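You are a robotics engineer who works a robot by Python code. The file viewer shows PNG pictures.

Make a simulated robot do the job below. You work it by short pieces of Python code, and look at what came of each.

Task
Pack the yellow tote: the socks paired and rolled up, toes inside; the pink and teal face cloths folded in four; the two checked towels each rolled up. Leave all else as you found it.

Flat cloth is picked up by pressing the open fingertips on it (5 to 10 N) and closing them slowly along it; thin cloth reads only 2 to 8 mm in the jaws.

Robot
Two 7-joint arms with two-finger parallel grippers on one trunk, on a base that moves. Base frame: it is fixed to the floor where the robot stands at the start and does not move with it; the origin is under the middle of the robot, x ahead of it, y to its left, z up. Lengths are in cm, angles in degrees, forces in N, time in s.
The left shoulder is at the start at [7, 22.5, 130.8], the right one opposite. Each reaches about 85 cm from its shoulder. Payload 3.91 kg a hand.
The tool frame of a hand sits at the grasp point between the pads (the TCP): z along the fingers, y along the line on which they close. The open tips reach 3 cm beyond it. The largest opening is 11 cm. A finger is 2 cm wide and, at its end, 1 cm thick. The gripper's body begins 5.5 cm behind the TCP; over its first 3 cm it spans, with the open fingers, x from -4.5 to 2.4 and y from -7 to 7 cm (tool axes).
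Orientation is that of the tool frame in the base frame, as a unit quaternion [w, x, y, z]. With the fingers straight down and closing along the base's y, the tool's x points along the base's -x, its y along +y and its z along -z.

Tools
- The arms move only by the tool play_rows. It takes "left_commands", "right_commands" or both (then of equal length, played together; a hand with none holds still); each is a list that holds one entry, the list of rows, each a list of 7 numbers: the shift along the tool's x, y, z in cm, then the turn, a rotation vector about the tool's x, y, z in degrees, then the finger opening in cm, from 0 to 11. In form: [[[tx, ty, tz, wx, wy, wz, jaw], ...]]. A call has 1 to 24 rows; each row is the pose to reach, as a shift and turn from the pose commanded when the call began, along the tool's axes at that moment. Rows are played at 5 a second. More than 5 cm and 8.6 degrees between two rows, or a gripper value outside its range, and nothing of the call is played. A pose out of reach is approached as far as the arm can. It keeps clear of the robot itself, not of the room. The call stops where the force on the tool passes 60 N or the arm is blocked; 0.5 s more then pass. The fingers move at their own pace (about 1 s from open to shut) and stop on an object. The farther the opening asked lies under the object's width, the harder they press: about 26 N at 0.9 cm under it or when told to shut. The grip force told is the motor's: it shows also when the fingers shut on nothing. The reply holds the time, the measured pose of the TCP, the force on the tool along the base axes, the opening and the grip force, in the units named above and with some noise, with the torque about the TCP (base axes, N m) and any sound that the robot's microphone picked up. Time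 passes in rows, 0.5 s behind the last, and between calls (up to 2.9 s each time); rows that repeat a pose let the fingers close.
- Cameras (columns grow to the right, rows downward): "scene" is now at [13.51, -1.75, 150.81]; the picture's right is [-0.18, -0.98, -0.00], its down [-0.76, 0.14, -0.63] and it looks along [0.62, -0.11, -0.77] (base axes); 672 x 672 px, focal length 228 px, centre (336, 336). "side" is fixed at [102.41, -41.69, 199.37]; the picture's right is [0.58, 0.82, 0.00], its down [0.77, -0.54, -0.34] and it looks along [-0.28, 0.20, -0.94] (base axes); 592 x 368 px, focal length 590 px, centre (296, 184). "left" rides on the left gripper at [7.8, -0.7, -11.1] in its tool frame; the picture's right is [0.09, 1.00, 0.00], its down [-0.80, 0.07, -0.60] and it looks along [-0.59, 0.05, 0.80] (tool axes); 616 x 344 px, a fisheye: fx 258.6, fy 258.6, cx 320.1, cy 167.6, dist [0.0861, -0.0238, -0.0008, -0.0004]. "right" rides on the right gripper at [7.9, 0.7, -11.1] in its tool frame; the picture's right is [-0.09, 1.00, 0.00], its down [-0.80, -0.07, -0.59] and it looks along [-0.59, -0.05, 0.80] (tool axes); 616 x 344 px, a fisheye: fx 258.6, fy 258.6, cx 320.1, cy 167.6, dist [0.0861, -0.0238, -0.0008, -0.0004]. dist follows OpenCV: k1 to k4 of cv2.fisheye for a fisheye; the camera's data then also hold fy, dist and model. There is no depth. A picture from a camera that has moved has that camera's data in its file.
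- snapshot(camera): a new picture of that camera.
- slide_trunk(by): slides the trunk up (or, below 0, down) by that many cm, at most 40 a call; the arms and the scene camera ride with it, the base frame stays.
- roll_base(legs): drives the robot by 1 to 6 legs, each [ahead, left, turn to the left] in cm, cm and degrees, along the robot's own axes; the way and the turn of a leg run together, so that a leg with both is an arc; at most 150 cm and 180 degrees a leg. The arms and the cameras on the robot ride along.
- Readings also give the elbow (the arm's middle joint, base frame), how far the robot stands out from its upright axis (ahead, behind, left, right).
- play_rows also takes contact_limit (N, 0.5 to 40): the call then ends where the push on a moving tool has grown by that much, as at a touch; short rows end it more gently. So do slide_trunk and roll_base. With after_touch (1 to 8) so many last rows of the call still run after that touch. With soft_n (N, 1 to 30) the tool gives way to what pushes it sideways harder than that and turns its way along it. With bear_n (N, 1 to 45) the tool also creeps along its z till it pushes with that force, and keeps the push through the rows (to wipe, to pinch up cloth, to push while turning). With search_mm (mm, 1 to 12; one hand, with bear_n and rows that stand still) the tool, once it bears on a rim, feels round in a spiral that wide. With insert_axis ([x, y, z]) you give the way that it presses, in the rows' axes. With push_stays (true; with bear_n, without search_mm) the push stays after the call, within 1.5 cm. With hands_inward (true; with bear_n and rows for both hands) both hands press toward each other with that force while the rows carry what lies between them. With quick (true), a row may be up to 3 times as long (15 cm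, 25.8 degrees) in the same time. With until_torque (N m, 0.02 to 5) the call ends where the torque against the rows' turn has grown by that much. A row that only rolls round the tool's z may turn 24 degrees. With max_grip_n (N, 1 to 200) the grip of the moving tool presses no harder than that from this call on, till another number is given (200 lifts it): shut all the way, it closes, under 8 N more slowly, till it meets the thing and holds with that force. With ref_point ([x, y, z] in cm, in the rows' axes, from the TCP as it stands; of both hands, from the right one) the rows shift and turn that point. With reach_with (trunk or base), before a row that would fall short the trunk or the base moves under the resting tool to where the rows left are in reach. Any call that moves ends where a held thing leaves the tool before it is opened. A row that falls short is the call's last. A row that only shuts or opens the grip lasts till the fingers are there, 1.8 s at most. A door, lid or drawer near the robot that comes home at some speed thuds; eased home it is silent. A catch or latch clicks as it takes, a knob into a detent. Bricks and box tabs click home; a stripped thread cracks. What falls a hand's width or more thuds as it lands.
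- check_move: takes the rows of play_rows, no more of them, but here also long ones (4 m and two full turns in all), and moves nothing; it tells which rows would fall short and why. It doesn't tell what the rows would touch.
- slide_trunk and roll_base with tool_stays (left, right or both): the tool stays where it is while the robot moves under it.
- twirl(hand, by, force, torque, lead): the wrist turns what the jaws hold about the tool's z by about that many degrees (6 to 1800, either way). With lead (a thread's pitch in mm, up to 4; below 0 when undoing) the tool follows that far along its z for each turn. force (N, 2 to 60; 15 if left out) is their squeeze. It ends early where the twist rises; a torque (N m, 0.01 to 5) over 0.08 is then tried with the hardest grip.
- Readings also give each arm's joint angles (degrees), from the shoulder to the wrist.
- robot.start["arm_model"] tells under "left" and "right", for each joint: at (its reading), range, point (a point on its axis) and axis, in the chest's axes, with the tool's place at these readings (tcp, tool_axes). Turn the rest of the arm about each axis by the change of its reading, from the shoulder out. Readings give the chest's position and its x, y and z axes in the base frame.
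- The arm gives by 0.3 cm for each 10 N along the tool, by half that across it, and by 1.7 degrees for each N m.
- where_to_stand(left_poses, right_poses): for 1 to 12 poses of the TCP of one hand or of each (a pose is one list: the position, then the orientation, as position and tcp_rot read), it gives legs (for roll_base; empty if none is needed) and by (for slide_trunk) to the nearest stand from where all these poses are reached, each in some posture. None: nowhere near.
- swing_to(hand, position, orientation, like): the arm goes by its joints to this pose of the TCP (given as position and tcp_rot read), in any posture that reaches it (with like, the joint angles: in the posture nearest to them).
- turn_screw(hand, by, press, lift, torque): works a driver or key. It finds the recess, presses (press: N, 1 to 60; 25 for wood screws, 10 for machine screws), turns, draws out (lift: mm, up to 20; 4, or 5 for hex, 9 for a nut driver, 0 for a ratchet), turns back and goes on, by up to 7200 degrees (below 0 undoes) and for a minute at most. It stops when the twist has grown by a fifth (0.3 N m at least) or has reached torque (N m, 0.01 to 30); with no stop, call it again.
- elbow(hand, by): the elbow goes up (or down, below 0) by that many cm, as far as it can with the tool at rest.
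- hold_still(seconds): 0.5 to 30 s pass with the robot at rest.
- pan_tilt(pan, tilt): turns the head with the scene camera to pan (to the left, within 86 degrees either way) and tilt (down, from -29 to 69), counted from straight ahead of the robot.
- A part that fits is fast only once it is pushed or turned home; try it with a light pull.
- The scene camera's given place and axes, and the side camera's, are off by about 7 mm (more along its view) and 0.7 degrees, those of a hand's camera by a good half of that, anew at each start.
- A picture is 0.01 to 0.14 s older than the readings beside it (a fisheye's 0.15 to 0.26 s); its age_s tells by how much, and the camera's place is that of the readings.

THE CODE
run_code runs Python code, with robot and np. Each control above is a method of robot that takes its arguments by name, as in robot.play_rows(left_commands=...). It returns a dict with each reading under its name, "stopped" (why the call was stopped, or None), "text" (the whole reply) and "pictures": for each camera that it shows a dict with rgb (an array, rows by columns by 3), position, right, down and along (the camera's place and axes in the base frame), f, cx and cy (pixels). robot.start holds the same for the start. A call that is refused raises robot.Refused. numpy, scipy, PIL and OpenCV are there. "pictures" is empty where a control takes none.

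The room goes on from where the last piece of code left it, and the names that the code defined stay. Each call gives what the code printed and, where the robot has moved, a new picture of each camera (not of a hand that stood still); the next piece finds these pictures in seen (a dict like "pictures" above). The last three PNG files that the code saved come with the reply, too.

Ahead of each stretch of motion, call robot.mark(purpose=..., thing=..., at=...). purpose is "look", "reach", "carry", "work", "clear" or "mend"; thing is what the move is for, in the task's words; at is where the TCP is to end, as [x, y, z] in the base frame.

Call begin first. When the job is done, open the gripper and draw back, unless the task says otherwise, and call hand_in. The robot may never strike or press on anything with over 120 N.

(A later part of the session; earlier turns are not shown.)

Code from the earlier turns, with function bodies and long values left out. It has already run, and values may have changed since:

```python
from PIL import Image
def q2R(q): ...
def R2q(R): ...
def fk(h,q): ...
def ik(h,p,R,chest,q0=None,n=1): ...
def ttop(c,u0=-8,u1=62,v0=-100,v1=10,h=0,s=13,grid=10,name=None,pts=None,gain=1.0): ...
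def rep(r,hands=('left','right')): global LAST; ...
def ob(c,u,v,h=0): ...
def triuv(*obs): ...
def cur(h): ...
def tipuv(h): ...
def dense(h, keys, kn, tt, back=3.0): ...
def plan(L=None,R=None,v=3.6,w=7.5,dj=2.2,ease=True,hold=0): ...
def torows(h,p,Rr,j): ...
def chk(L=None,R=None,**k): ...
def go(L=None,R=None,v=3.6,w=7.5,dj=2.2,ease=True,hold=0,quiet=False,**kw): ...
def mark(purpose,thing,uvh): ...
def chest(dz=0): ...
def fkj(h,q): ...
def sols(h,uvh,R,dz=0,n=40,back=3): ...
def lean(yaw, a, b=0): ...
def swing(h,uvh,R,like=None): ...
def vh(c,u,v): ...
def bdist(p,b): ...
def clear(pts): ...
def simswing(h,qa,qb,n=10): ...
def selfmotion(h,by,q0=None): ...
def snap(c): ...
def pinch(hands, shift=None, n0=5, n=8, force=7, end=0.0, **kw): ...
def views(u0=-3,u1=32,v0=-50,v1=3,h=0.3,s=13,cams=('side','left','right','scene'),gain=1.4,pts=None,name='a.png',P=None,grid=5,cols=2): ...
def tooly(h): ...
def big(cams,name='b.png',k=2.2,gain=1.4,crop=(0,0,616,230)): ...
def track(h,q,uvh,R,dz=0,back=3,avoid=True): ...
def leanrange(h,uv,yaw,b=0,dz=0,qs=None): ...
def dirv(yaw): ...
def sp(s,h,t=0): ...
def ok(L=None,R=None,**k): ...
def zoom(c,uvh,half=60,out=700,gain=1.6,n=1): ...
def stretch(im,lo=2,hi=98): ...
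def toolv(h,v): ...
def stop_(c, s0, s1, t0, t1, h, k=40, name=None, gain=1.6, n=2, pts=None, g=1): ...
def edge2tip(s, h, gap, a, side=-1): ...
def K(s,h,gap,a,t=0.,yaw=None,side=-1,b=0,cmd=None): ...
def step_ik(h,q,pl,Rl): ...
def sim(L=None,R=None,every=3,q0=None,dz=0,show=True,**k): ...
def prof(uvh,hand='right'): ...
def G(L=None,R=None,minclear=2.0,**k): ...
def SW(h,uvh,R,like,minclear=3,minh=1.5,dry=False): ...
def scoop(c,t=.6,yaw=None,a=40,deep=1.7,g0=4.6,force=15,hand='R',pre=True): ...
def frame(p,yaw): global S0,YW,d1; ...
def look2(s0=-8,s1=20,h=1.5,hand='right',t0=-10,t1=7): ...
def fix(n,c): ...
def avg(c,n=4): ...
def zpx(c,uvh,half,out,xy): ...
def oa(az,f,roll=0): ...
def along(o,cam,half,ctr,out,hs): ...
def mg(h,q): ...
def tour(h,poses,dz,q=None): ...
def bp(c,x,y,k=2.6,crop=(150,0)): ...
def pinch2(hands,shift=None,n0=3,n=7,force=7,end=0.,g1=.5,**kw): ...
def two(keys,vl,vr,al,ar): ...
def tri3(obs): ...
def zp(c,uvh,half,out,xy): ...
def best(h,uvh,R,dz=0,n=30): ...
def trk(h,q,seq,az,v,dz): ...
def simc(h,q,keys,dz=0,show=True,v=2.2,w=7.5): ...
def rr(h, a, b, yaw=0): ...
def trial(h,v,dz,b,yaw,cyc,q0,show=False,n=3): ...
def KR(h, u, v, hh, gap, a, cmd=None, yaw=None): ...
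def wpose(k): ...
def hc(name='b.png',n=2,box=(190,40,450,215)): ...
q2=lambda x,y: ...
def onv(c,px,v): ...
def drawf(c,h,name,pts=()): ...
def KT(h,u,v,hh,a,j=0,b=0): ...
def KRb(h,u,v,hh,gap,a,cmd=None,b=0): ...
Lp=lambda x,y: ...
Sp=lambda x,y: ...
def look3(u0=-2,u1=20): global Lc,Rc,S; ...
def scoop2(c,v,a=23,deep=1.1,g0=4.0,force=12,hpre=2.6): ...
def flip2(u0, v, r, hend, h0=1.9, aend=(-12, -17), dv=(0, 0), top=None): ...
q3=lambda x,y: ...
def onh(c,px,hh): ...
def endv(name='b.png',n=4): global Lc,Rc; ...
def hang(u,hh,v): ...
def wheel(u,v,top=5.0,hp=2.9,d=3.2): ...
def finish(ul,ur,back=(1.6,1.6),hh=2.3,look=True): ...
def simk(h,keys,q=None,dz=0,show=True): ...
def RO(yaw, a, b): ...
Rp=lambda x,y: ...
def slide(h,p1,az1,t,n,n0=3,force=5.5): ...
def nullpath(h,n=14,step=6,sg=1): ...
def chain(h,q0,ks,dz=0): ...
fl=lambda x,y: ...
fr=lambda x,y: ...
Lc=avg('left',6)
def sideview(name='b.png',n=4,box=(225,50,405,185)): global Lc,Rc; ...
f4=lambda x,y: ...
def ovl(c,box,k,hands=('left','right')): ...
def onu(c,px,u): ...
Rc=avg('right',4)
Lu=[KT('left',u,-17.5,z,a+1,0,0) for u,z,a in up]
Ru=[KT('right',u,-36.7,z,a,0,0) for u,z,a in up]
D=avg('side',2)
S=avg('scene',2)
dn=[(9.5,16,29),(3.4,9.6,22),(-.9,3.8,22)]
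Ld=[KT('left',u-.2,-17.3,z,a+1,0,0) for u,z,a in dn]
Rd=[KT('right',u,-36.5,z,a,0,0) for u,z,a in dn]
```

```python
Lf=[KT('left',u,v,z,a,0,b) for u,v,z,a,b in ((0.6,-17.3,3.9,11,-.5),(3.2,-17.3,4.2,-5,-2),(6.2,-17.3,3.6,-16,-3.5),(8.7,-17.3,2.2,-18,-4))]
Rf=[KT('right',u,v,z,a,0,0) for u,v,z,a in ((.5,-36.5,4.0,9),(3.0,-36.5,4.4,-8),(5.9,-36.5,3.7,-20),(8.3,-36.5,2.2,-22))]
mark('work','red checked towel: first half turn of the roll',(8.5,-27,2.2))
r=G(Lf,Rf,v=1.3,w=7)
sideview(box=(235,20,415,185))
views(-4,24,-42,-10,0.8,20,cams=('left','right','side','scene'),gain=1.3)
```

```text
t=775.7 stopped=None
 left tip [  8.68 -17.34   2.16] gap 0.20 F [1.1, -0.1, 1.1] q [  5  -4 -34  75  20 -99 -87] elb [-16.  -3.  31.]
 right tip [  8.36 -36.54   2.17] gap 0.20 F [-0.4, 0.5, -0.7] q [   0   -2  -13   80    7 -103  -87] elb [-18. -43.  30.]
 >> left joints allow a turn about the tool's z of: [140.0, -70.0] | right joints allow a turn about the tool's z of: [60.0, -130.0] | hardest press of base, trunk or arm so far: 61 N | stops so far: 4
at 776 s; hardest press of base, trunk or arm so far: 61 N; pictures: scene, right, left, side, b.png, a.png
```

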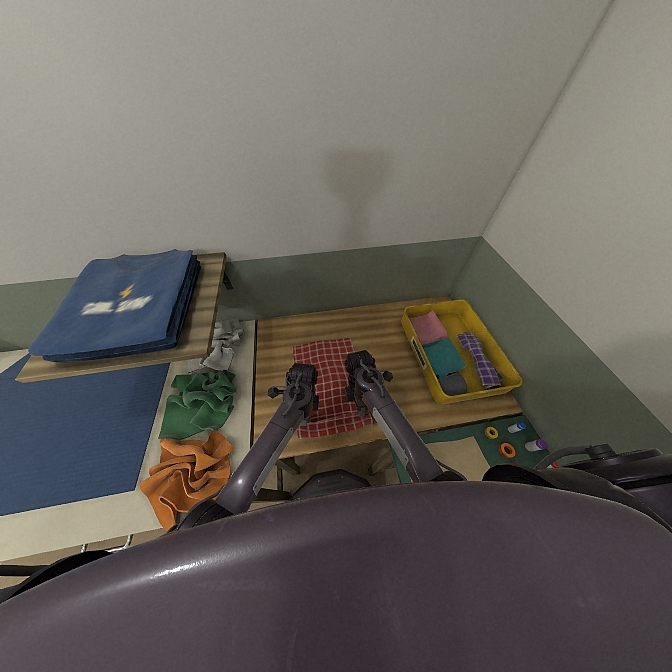

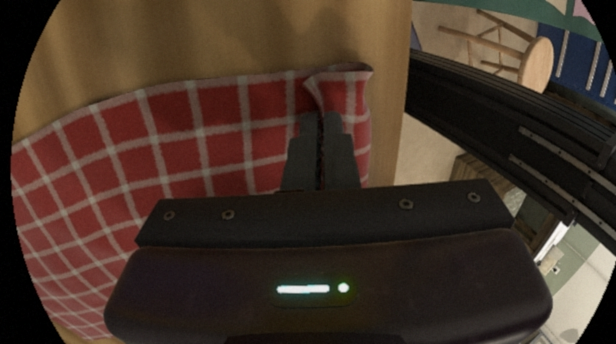

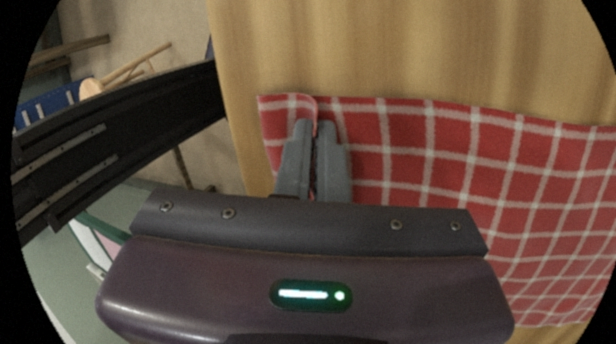

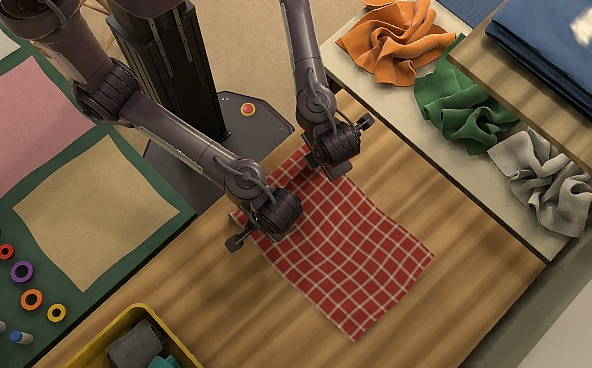

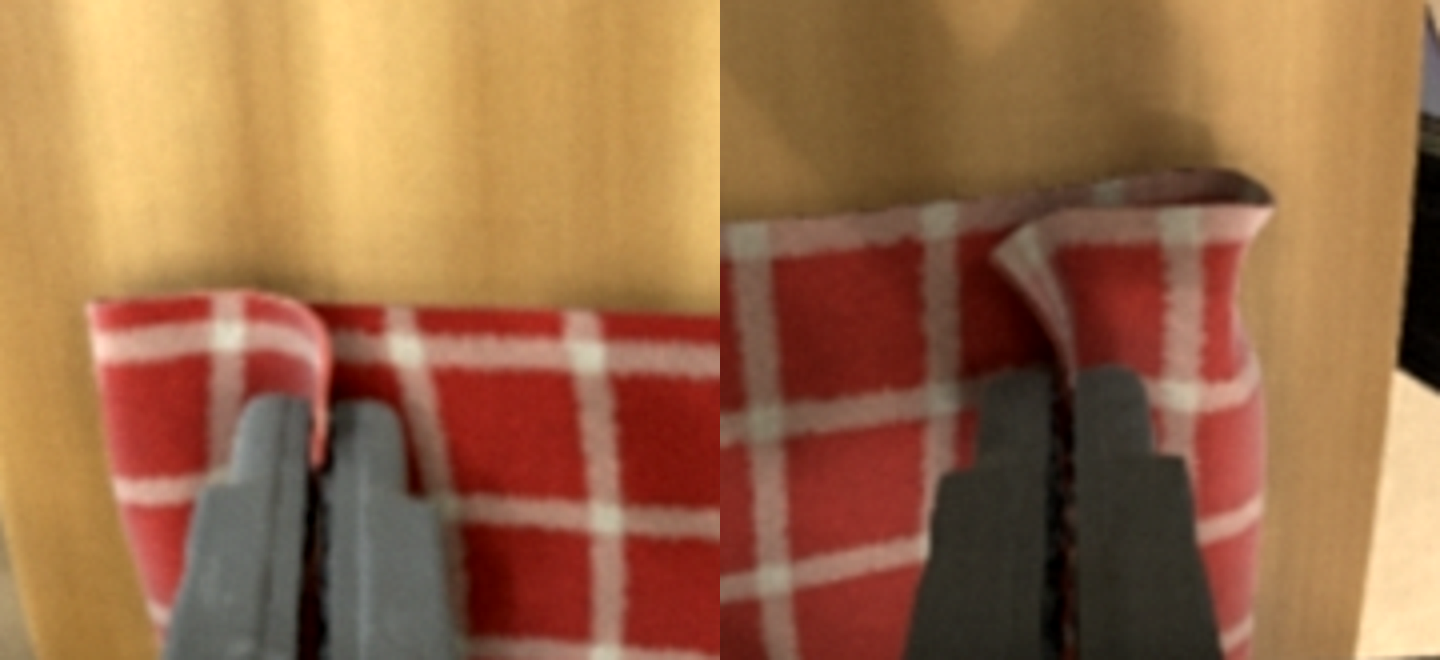

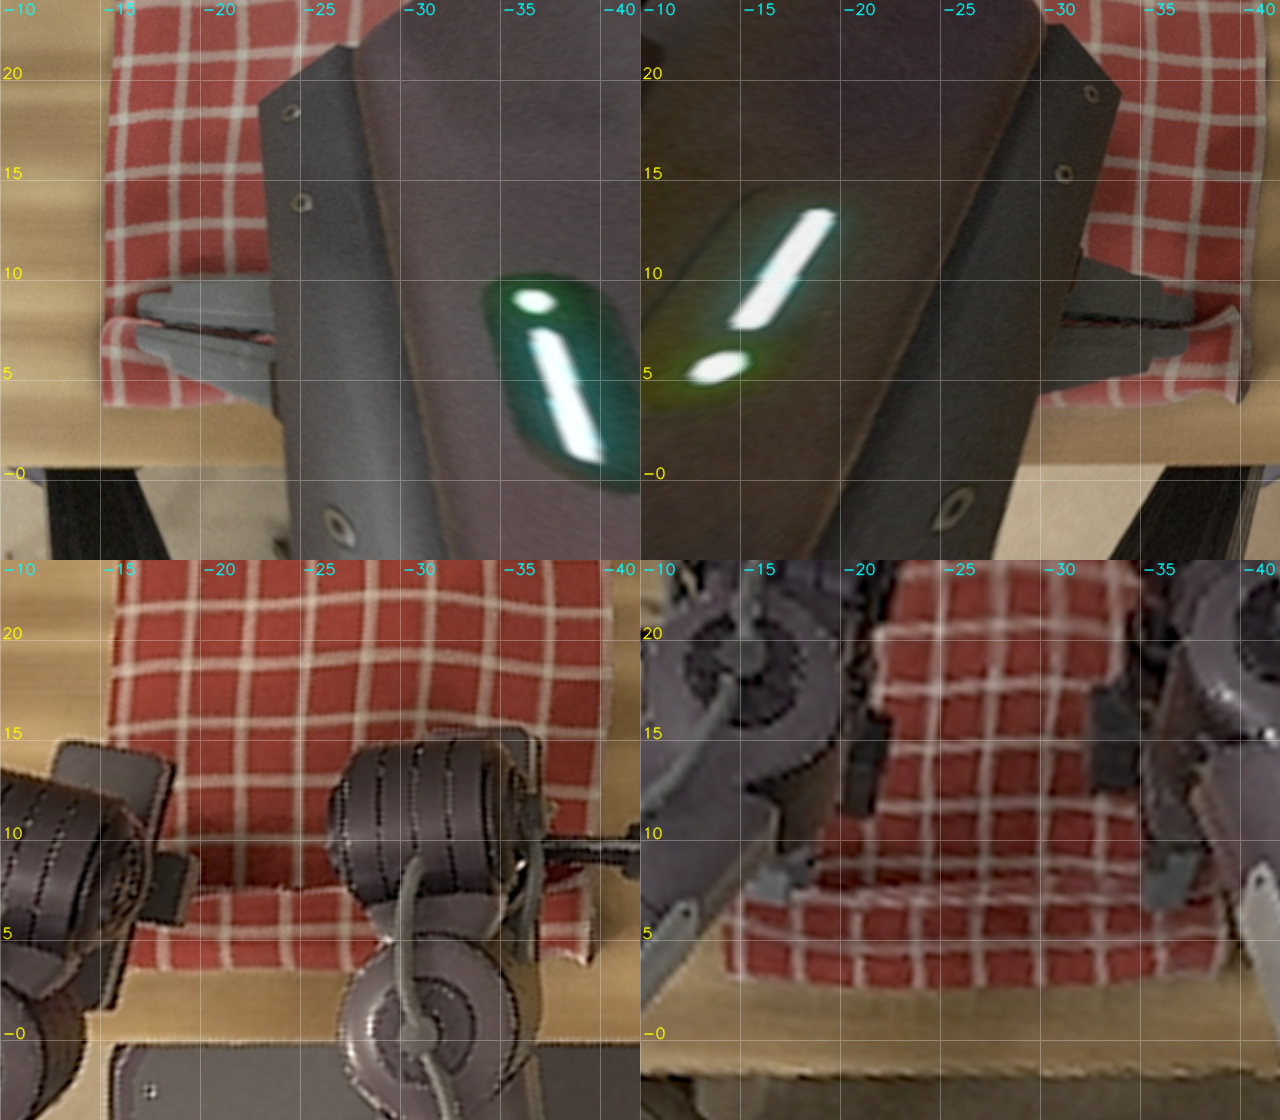

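```python
vl,vr=-19.2,-36.0
L=[KRb('left',8.8,-17.3,1.7,2.0,-12,None,-3),KRb('left',9.6,-17.4,1.3,2.8,-5,None,-2),KRb('left',9.2,-17.8,4.2,3.4,5,None,-1),KRb('left',1.6,vl,4.6,4.0,21)]
R=[KRb('right',8.5,-36.5,1.7,2.0,-15),KRb('right',9.4,-36.5,1.3,2.8,-6),KRb('right',9.0,-36.4,4.2,3.4,5),KRb('right',1.6,vr,4.6,4.0,21)]
mark('clear','red checked towel',(3.5,-27.5,5.3))
r=G(L[:2],R[:2],v=.9,dj=.8,quiet=True,ease=False)
r=G(L[2:],R[2:],v=2.2)
look3()
```

```text
t=779.6 stopped=None
 left tip [  3.5  -19.53   5.32] gap 4.00 F [0.1, -0.4, 1.9] q [-15  18 -56 106  42 -62 -82] elb [-26.   8.  32.]
 right tip [  3.45 -35.87   5.33] gap 4.00 F [-1.2, -1.3, -0.4] q [-33  18 -30 115  25 -57 -82] elb [-34. -54.  35.]
 >> left joints allow a turn about the tool's z of: [270.0, -70.0] | right joints allow a turn about the tool's z of: [60.0, -240.0] | hardest press of base, trunk or arm so far: 61 N | stops so far: 4
at 780 s; hardest press of base, trunk or arm so far: 61 N; pictures: scene, right, left, side, b.png, a.png
```

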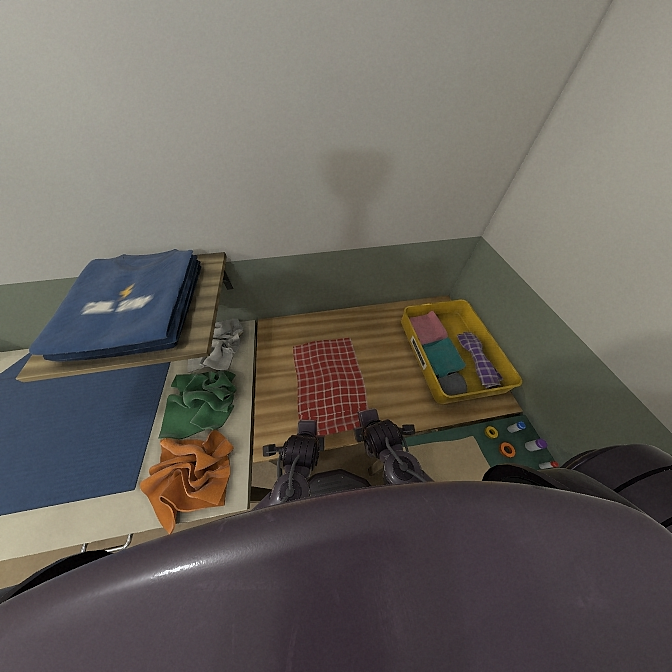

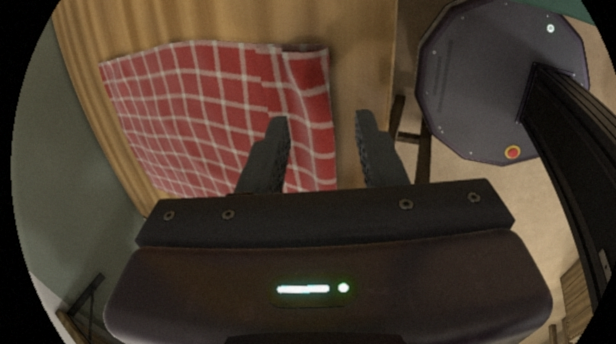

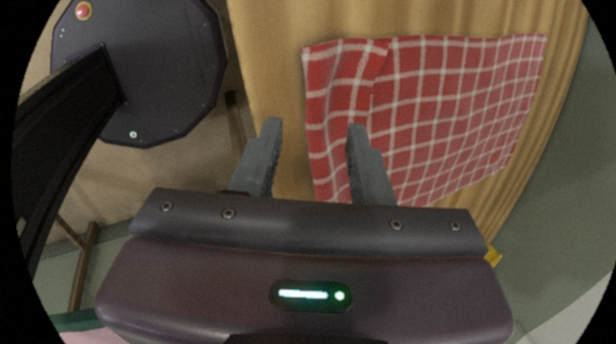

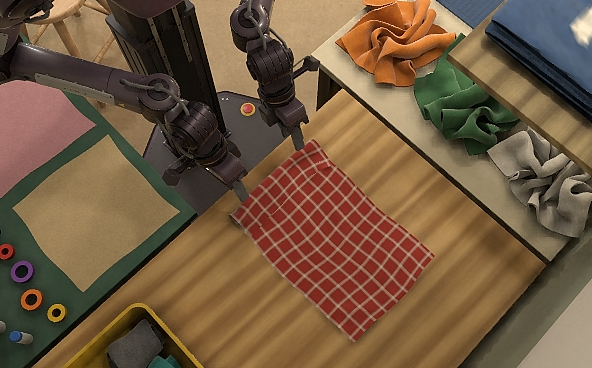

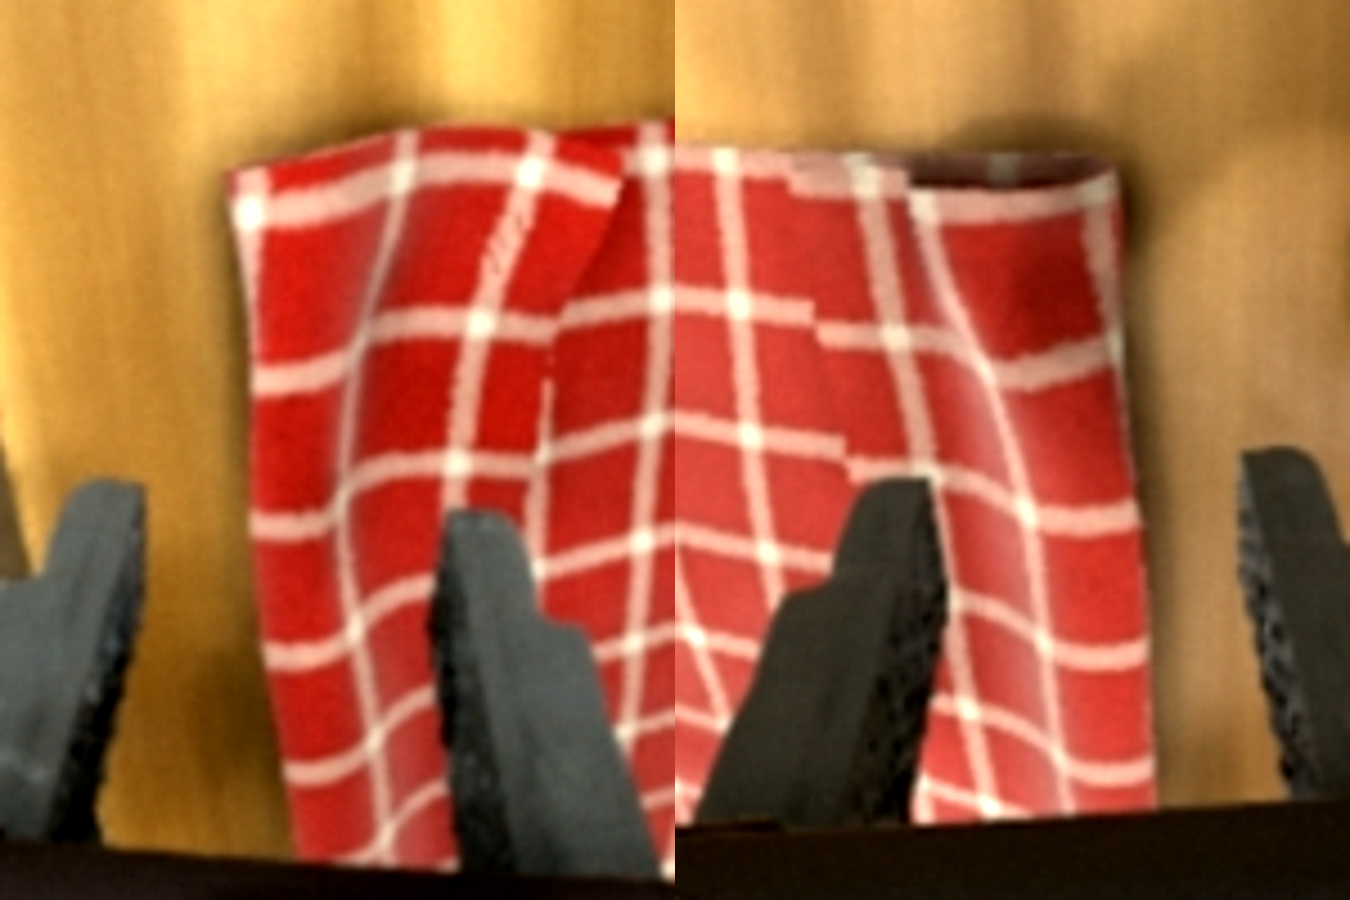

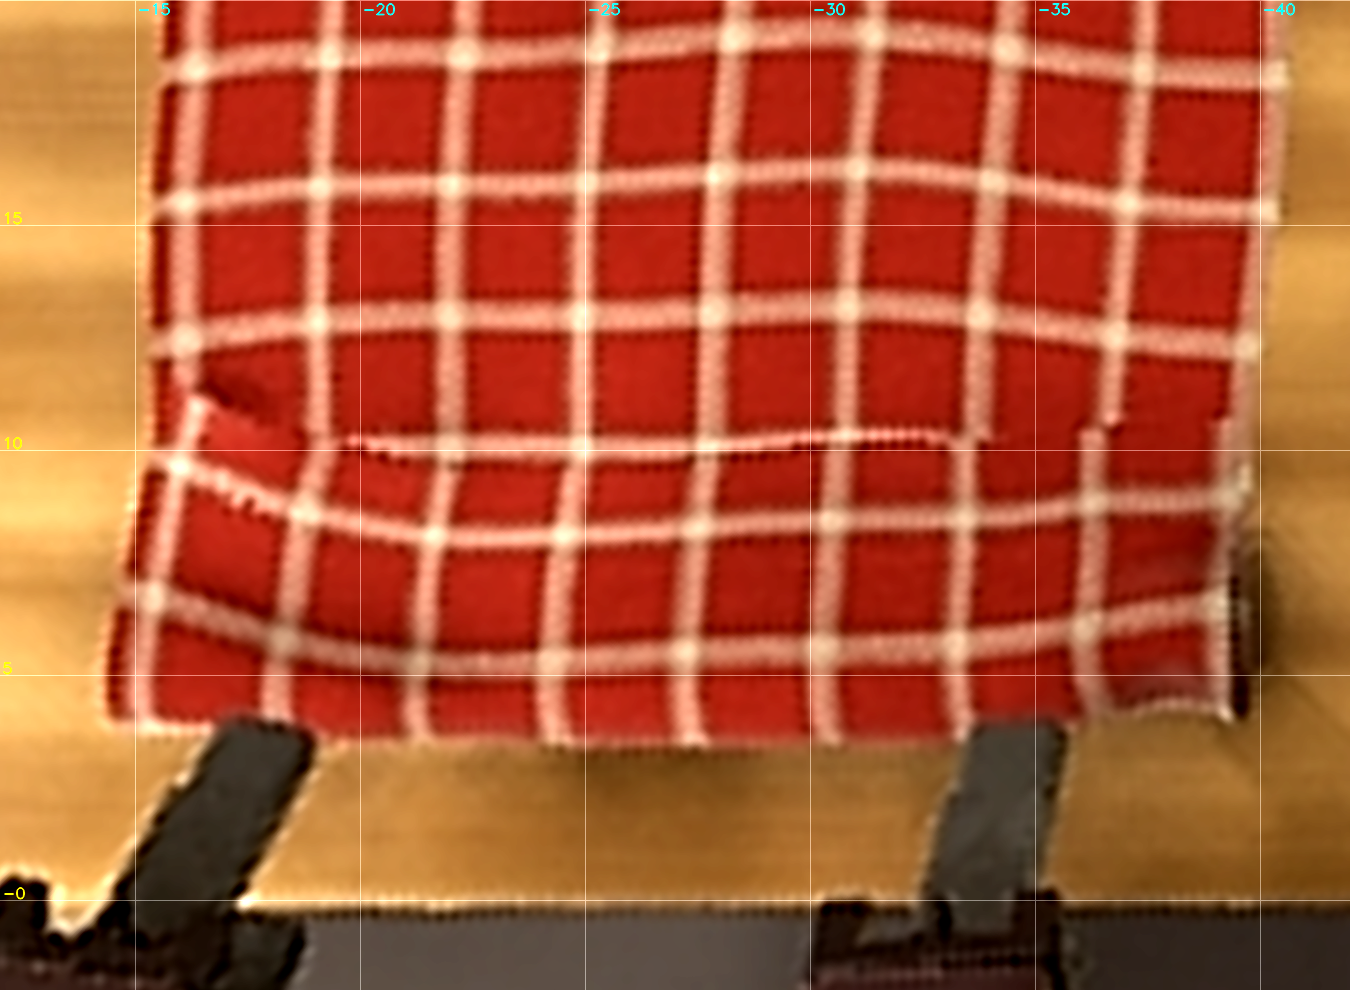

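```python
fb=lambda x,y,x0:(x0+x/4.5-.4,10+y/4.5-.4)
print('left bend',[onh(Lc,fb(252,y,250),.9).tolist() for y in (380,)],onh(Lc,fb(250,527,250),.9))
print('right bend',onh(Rc,fb(1120-675,345,230),.9),onh(Rc,fb(1140-675,515,230),.9))
```

```text
left bend [[4.12, -18.66, 0.9]] [  3.8  -21.43   0.9 ]
right bend [  4.31 -37.46   0.9 ] [  4.02 -34.32   0.9 ]
at 780 s; hardest press of base, trunk or arm so far: 61 N; pictures: none, as the robot has not moved
```

```python
r=scoop2((4.0,4.15),(vl,vr),a=23,deep=1.1,g0=4.0,force=14,hpre=2.6)
sideview(box=(235,20,415,185))
```

```text
t=783.9 stopped=None
 left tip [  5.66 -19.42   0.94] gap 0.29 F [1.2, -2.5, 5.0] q [-16  15 -50  97  31 -52 -77] elb [-27.   6.  32.]
 right tip [  5.71 -35.94   0.83] gap 0.81 F [-0.7, -0.6, -0.8] q [-30  15 -28 104  20 -48 -79] elb [-33. -52.  34.]
 >> left joints allow a turn about the tool's z of: [250.0, -60.0] | right joints allow a turn about the tool's z of: [50.0, -230.0] | hardest press of base, trunk or arm so far: 61 N | stops so far: 4
at 784 s; hardest press of base, trunk or arm so far: 61 N; pictures: scene, right, left, side, b.png
```

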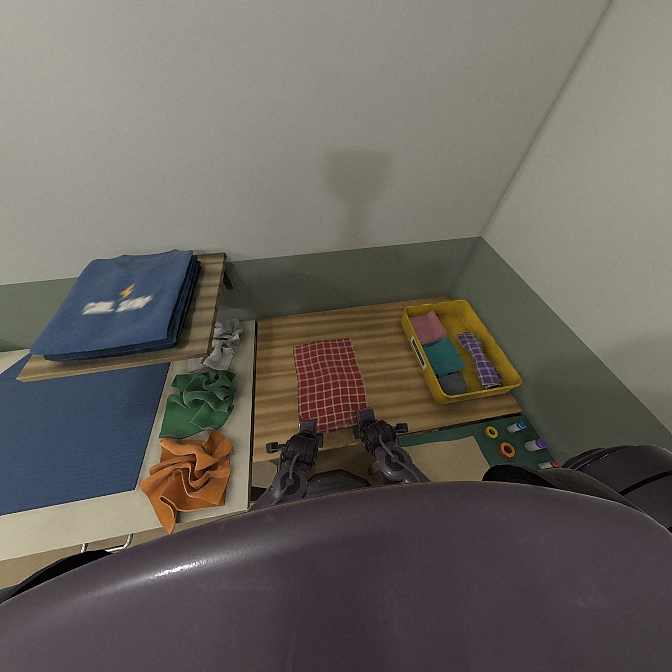

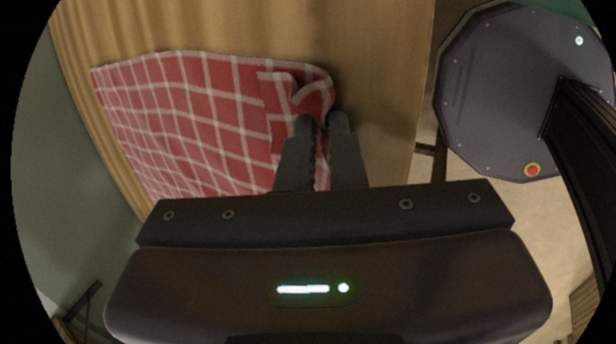

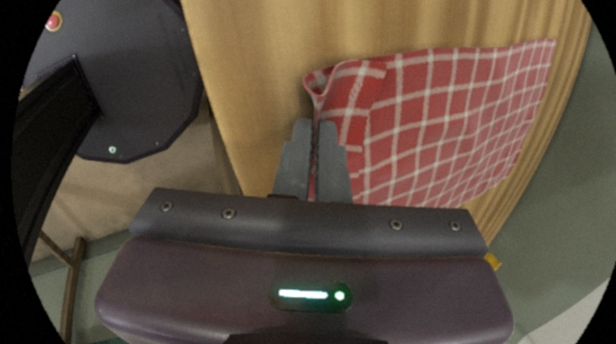

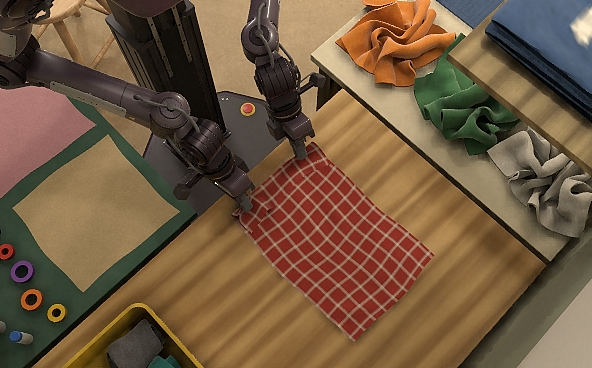

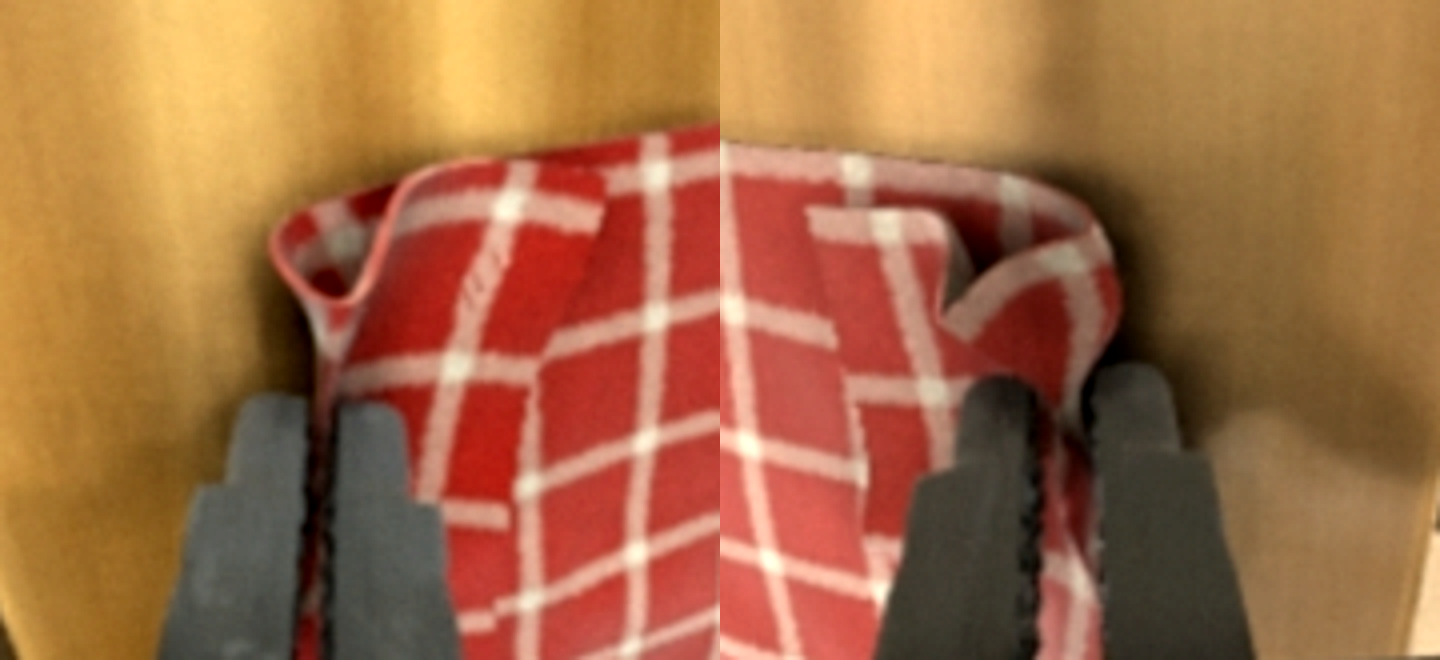

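```python
r=flip2((0.6,0.7),(vl,vr),(4.0,4.0),(2.4,2.4),aend=(-16,-20))
sideview(box=(235,20,415,185))
views(-4,24,-42,-10,0.8,20,cams=('left','right','side','scene'),gain=1.3)
```

```text
t=786.9 stopped=None
 left tip [  7.8  -19.13   2.27] gap 0.26 F [0.2, -1.6, 1.0] q [  3  -4 -36  77  26 -98 -91] elb [-17.  -3.  31.]
 right tip [  7.96 -35.98   2.39] gap 0.78 F [-2.5, 2.4, -0.3] q [  -3   -2  -15   84   10 -101  -88] elb [-19. -44.  30.]
 >> left joints allow a turn about the tool's z of: [140.0, -70.0] | right joints allow a turn about the tool's z of: [60.0, -130.0] | hardest press of base, trunk or arm so far: 61 N | stops so far: 4
at 787 s; hardest press of base, trunk or arm so far: 61 N; pictures: scene, right, left, side, b.png, a.png
```

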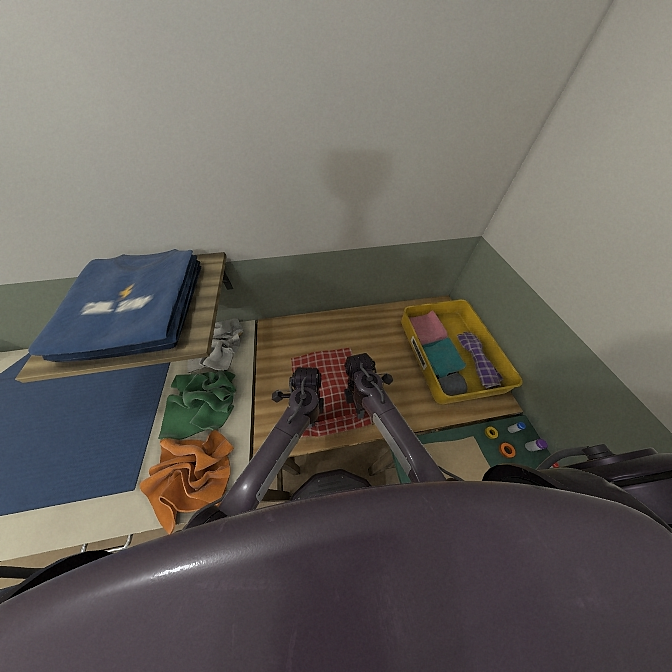

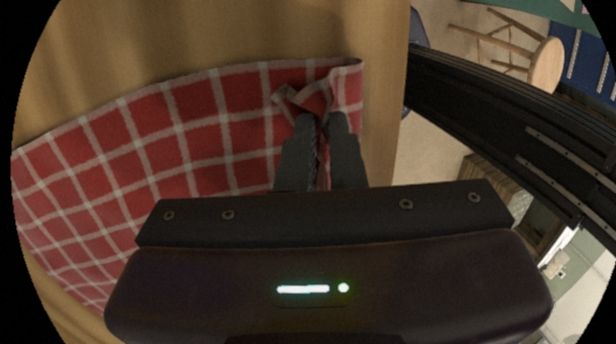

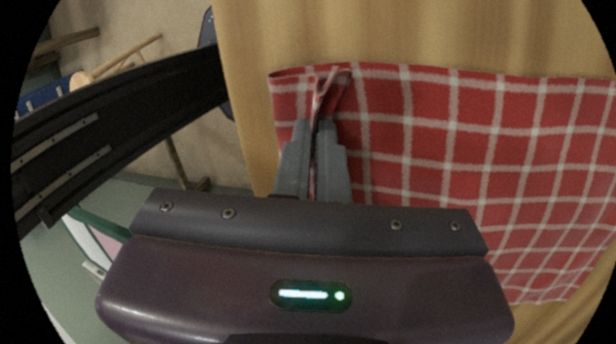

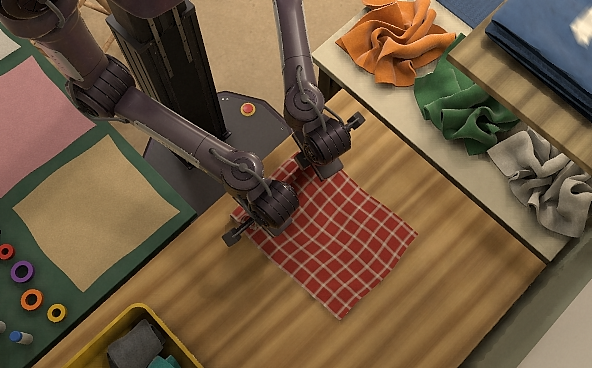

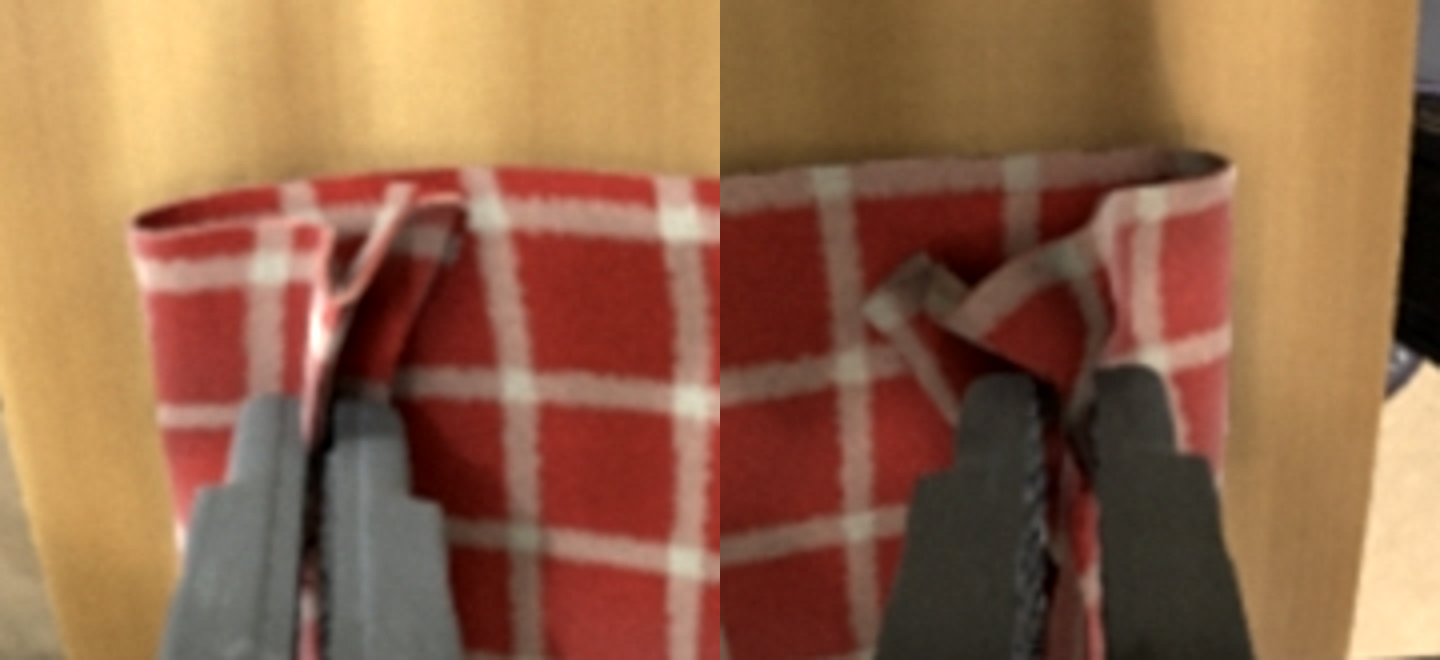

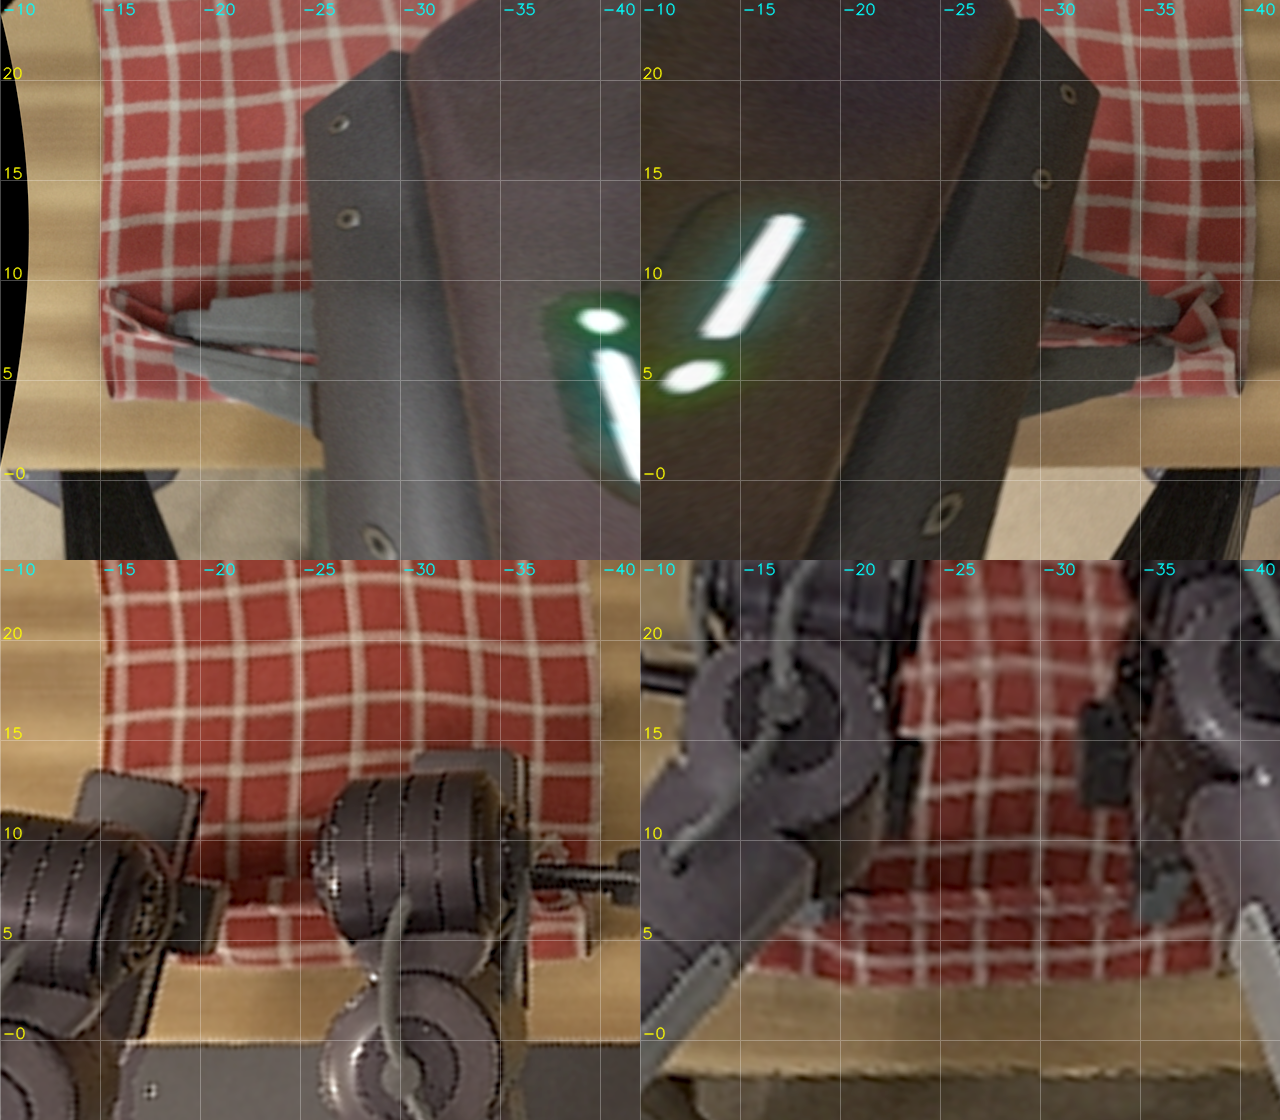

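```python
Lw=[KT('left',u,vl,z,a,0,b) for u,z,a,b in ((6.9,4.8,-21,-4),(8.6,4.0,-19,-4),(10.3,2.7,-15,-3.5))]
Rw=[KT('right',u,vr,z,a,0,0) for u,z,a in ((7.0,4.9,-26),(8.8,4.1,-24),(10.5,2.8,-20))]
print(ok(Lw,Rw,v=1.2,w=7));o=sim(Lw,Rw,v=1.2,w=7,every=1)
```

```text
7 rows: every row is in reach
l 0 err 0.0 [  4  -4 -36  76  26 -99 -91] elb [-16.  -3.  31.] (13.6, 'table', 4)
l 1 err 0.0 [   5   -4  -38   77   27 -102  -90] elb [-16.  -3.  31.] (14.5, 'table', 4)
l 2 err 0.0 [   6   -4  -39   77   27 -106  -90] elb [-15.  -3.  31.] (15.2, 'table', 4)
l 3 err 0.6 [   8   -4  -39   74   31 -104  -93] elb [-14.  -3.  31.] (14.6, 'table', 4)
l 4 err 0.5 [   8   -4  -39   74   31 -102  -93] elb [-14.  -3.  31.] (14.6, 'table', 4)
l 5 err 0.7 [  7  -4 -36  75  19 -99 -84] elb [-15.  -3.  31.] (14.1, 'table', 4)
l 6 err 0.7 [  6  -4 -34  75  13 -97 -80] elb [-15.  -3.  31.] (13.8, 'table', 4)
left worst (13.6, 'table', 4)
r 0 err 0.0 [  -2   -2  -14   84   11 -103  -89] elb [-19. -43.  30.] (13.4, 'table', 4)
r 1 err 0.0 [  -2   -2  -15   85   11 -106  -89] elb [-19. -43.  30.] (14.2, 'table', 4)
r 2 err 0.0 [   0   -2  -15   84   12 -109  -89] elb [-18. -43.  30.] (14.7, 'table', 4)
r 3 err 0.0 [   1   -2  -15   82   13 -108  -91] elb [-17. -43.  31.] (14.4, 'table', 4)
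r 4 err 0.0 [   2   -2  -15   80   13 -106  -91] elb [-17. -43.  31.] (14.0, 'table', 4)
r 5 err 0.0 [   3   -2  -15   79   13 -103  -91] elb [-16. -43.  31.] (13.5, 'table', 4)
r 6 err 0.0 [   3   -2  -14   78   13 -102  -91] elb [-16. -43.  31.] (13.3, 'table', 4)
right worst (13.3, 'table', 4)
at 787 s; hardest press of base, trunk or arm so far: 61 N; pictures: scene, side
```

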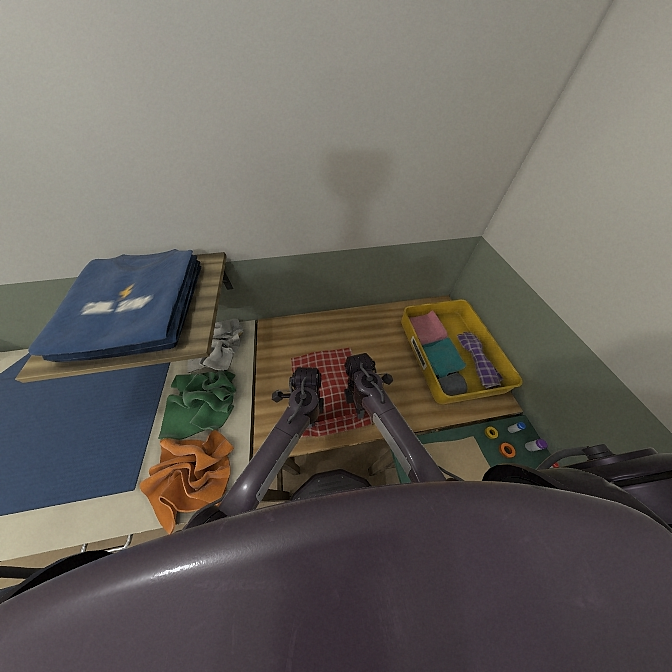

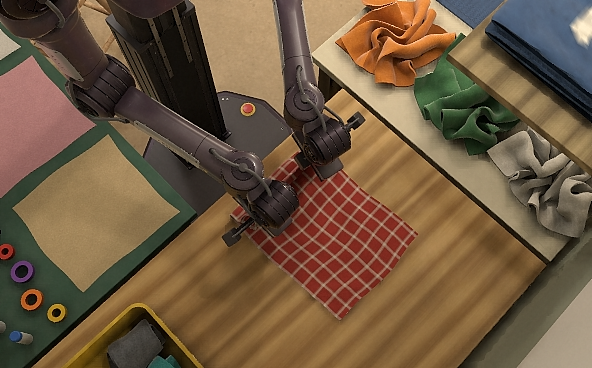

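```python
Lw=[KT('left',6.0,vl,4.9,-20,0,-4)]
Rw=[KT('right',6.0,vr,5.0,-27,0,0)]
r=G(Lw,Rw,v=1.2,w=7)
sideview(box=(235,20,415,185))
```

```text
t=788.5 stopped=None
 left tip [  5.99 -19.21   4.83] gap 0.26 F [1.2, -1.3, 1.0] q [   4   -2  -40   80   27 -106  -88] elb [-16.  -2.  31.]
 right tip [  6.02 -36.01   4.96] gap 0.78 F [-1.7, -0.8, -1.6] q [  -2   -1  -15   86   10 -111  -87] elb [-19. -44.  30.]
 >> left joints allow a turn about the tool's z of: [120.0, -50.0] | right joints allow a turn about the tool's z of: [50.0, -100.0] | hardest press of base, trunk or arm so far: 61 N | stops so far: 4
at 789 s; hardest press of base, trunk or arm so far: 61 N; pictures: scene, right, left, side, b.png
```

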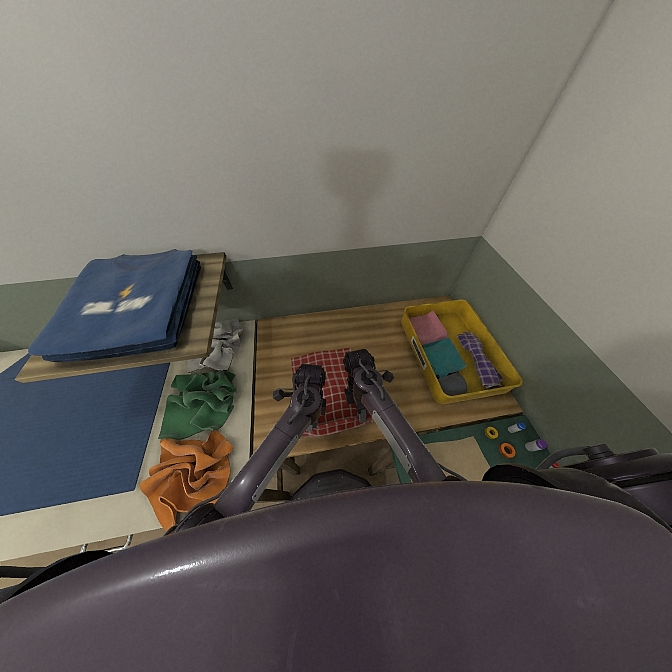

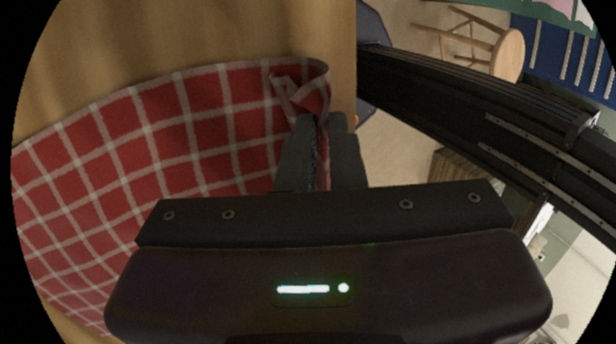

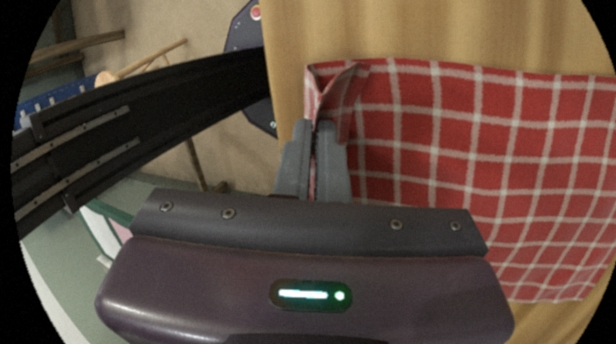

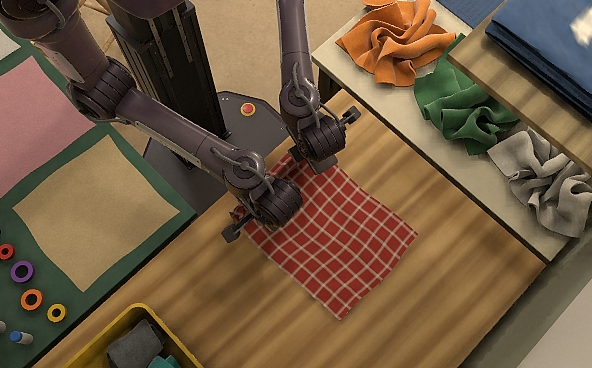

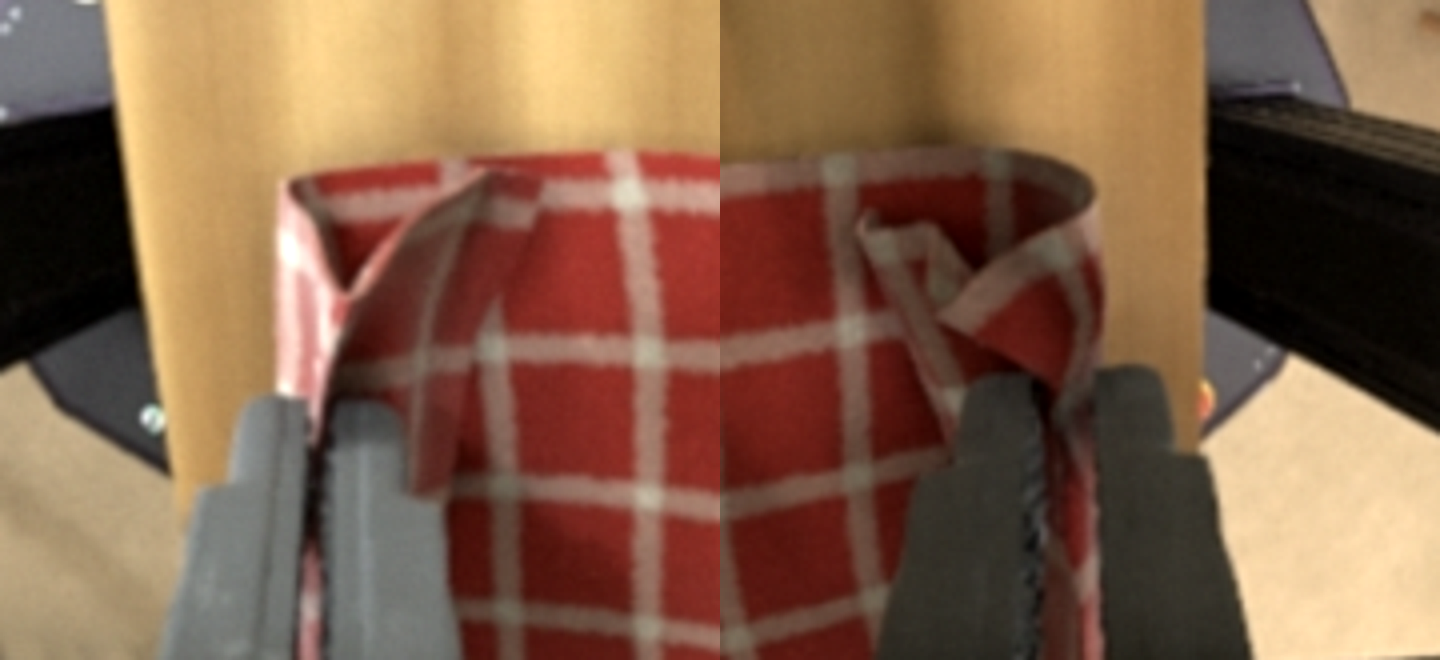

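```python
Lw=[KT('left',u,vl,z,a,0,b) for u,z,a,b in ((7.2,4.1,-18,-4),(9.0,3.4,-16,-3.5),(10.6,2.5,-12,-3))]
Rw=[KT('right',u,vr,z,a,0,0) for u,z,a in ((6.6,3.7,-26),(8.6,2.9,-24),(10.7,2.4,-20))]
r=G(Lw,Rw,v=1.1,w=7)
sideview(box=(235,20,415,185))
views(-4,24,-42,-10,0.8,20,cams=('left','right','side','scene'),gain=1.3)
```

```text
t=790.2 stopped=None
 left tip [ 10.6  -19.2    2.55] gap 0.26 F [0.0, -2.1, 1.6] q [  5  -4 -35  75  25 -95 -90] elb [-15.  -3.  31.]
 right tip [ 10.71 -35.99   2.41] gap 0.78 F [-2.8, 0.7, -1.6] q [   2   -3  -14   78    9 -101  -88] elb [-17. -43.  31.]
 >> left joints allow a turn about the tool's z of: [170.0, -50.0] | right joints allow a turn about the tool's z of: [70.0, -140.0] | hardest press of base, trunk or arm so far: 61 N | stops so far: 4
at 790 s; hardest press of base, trunk or arm so far: 61 N; pictures: scene, right, left, side, b.png, a.png
```

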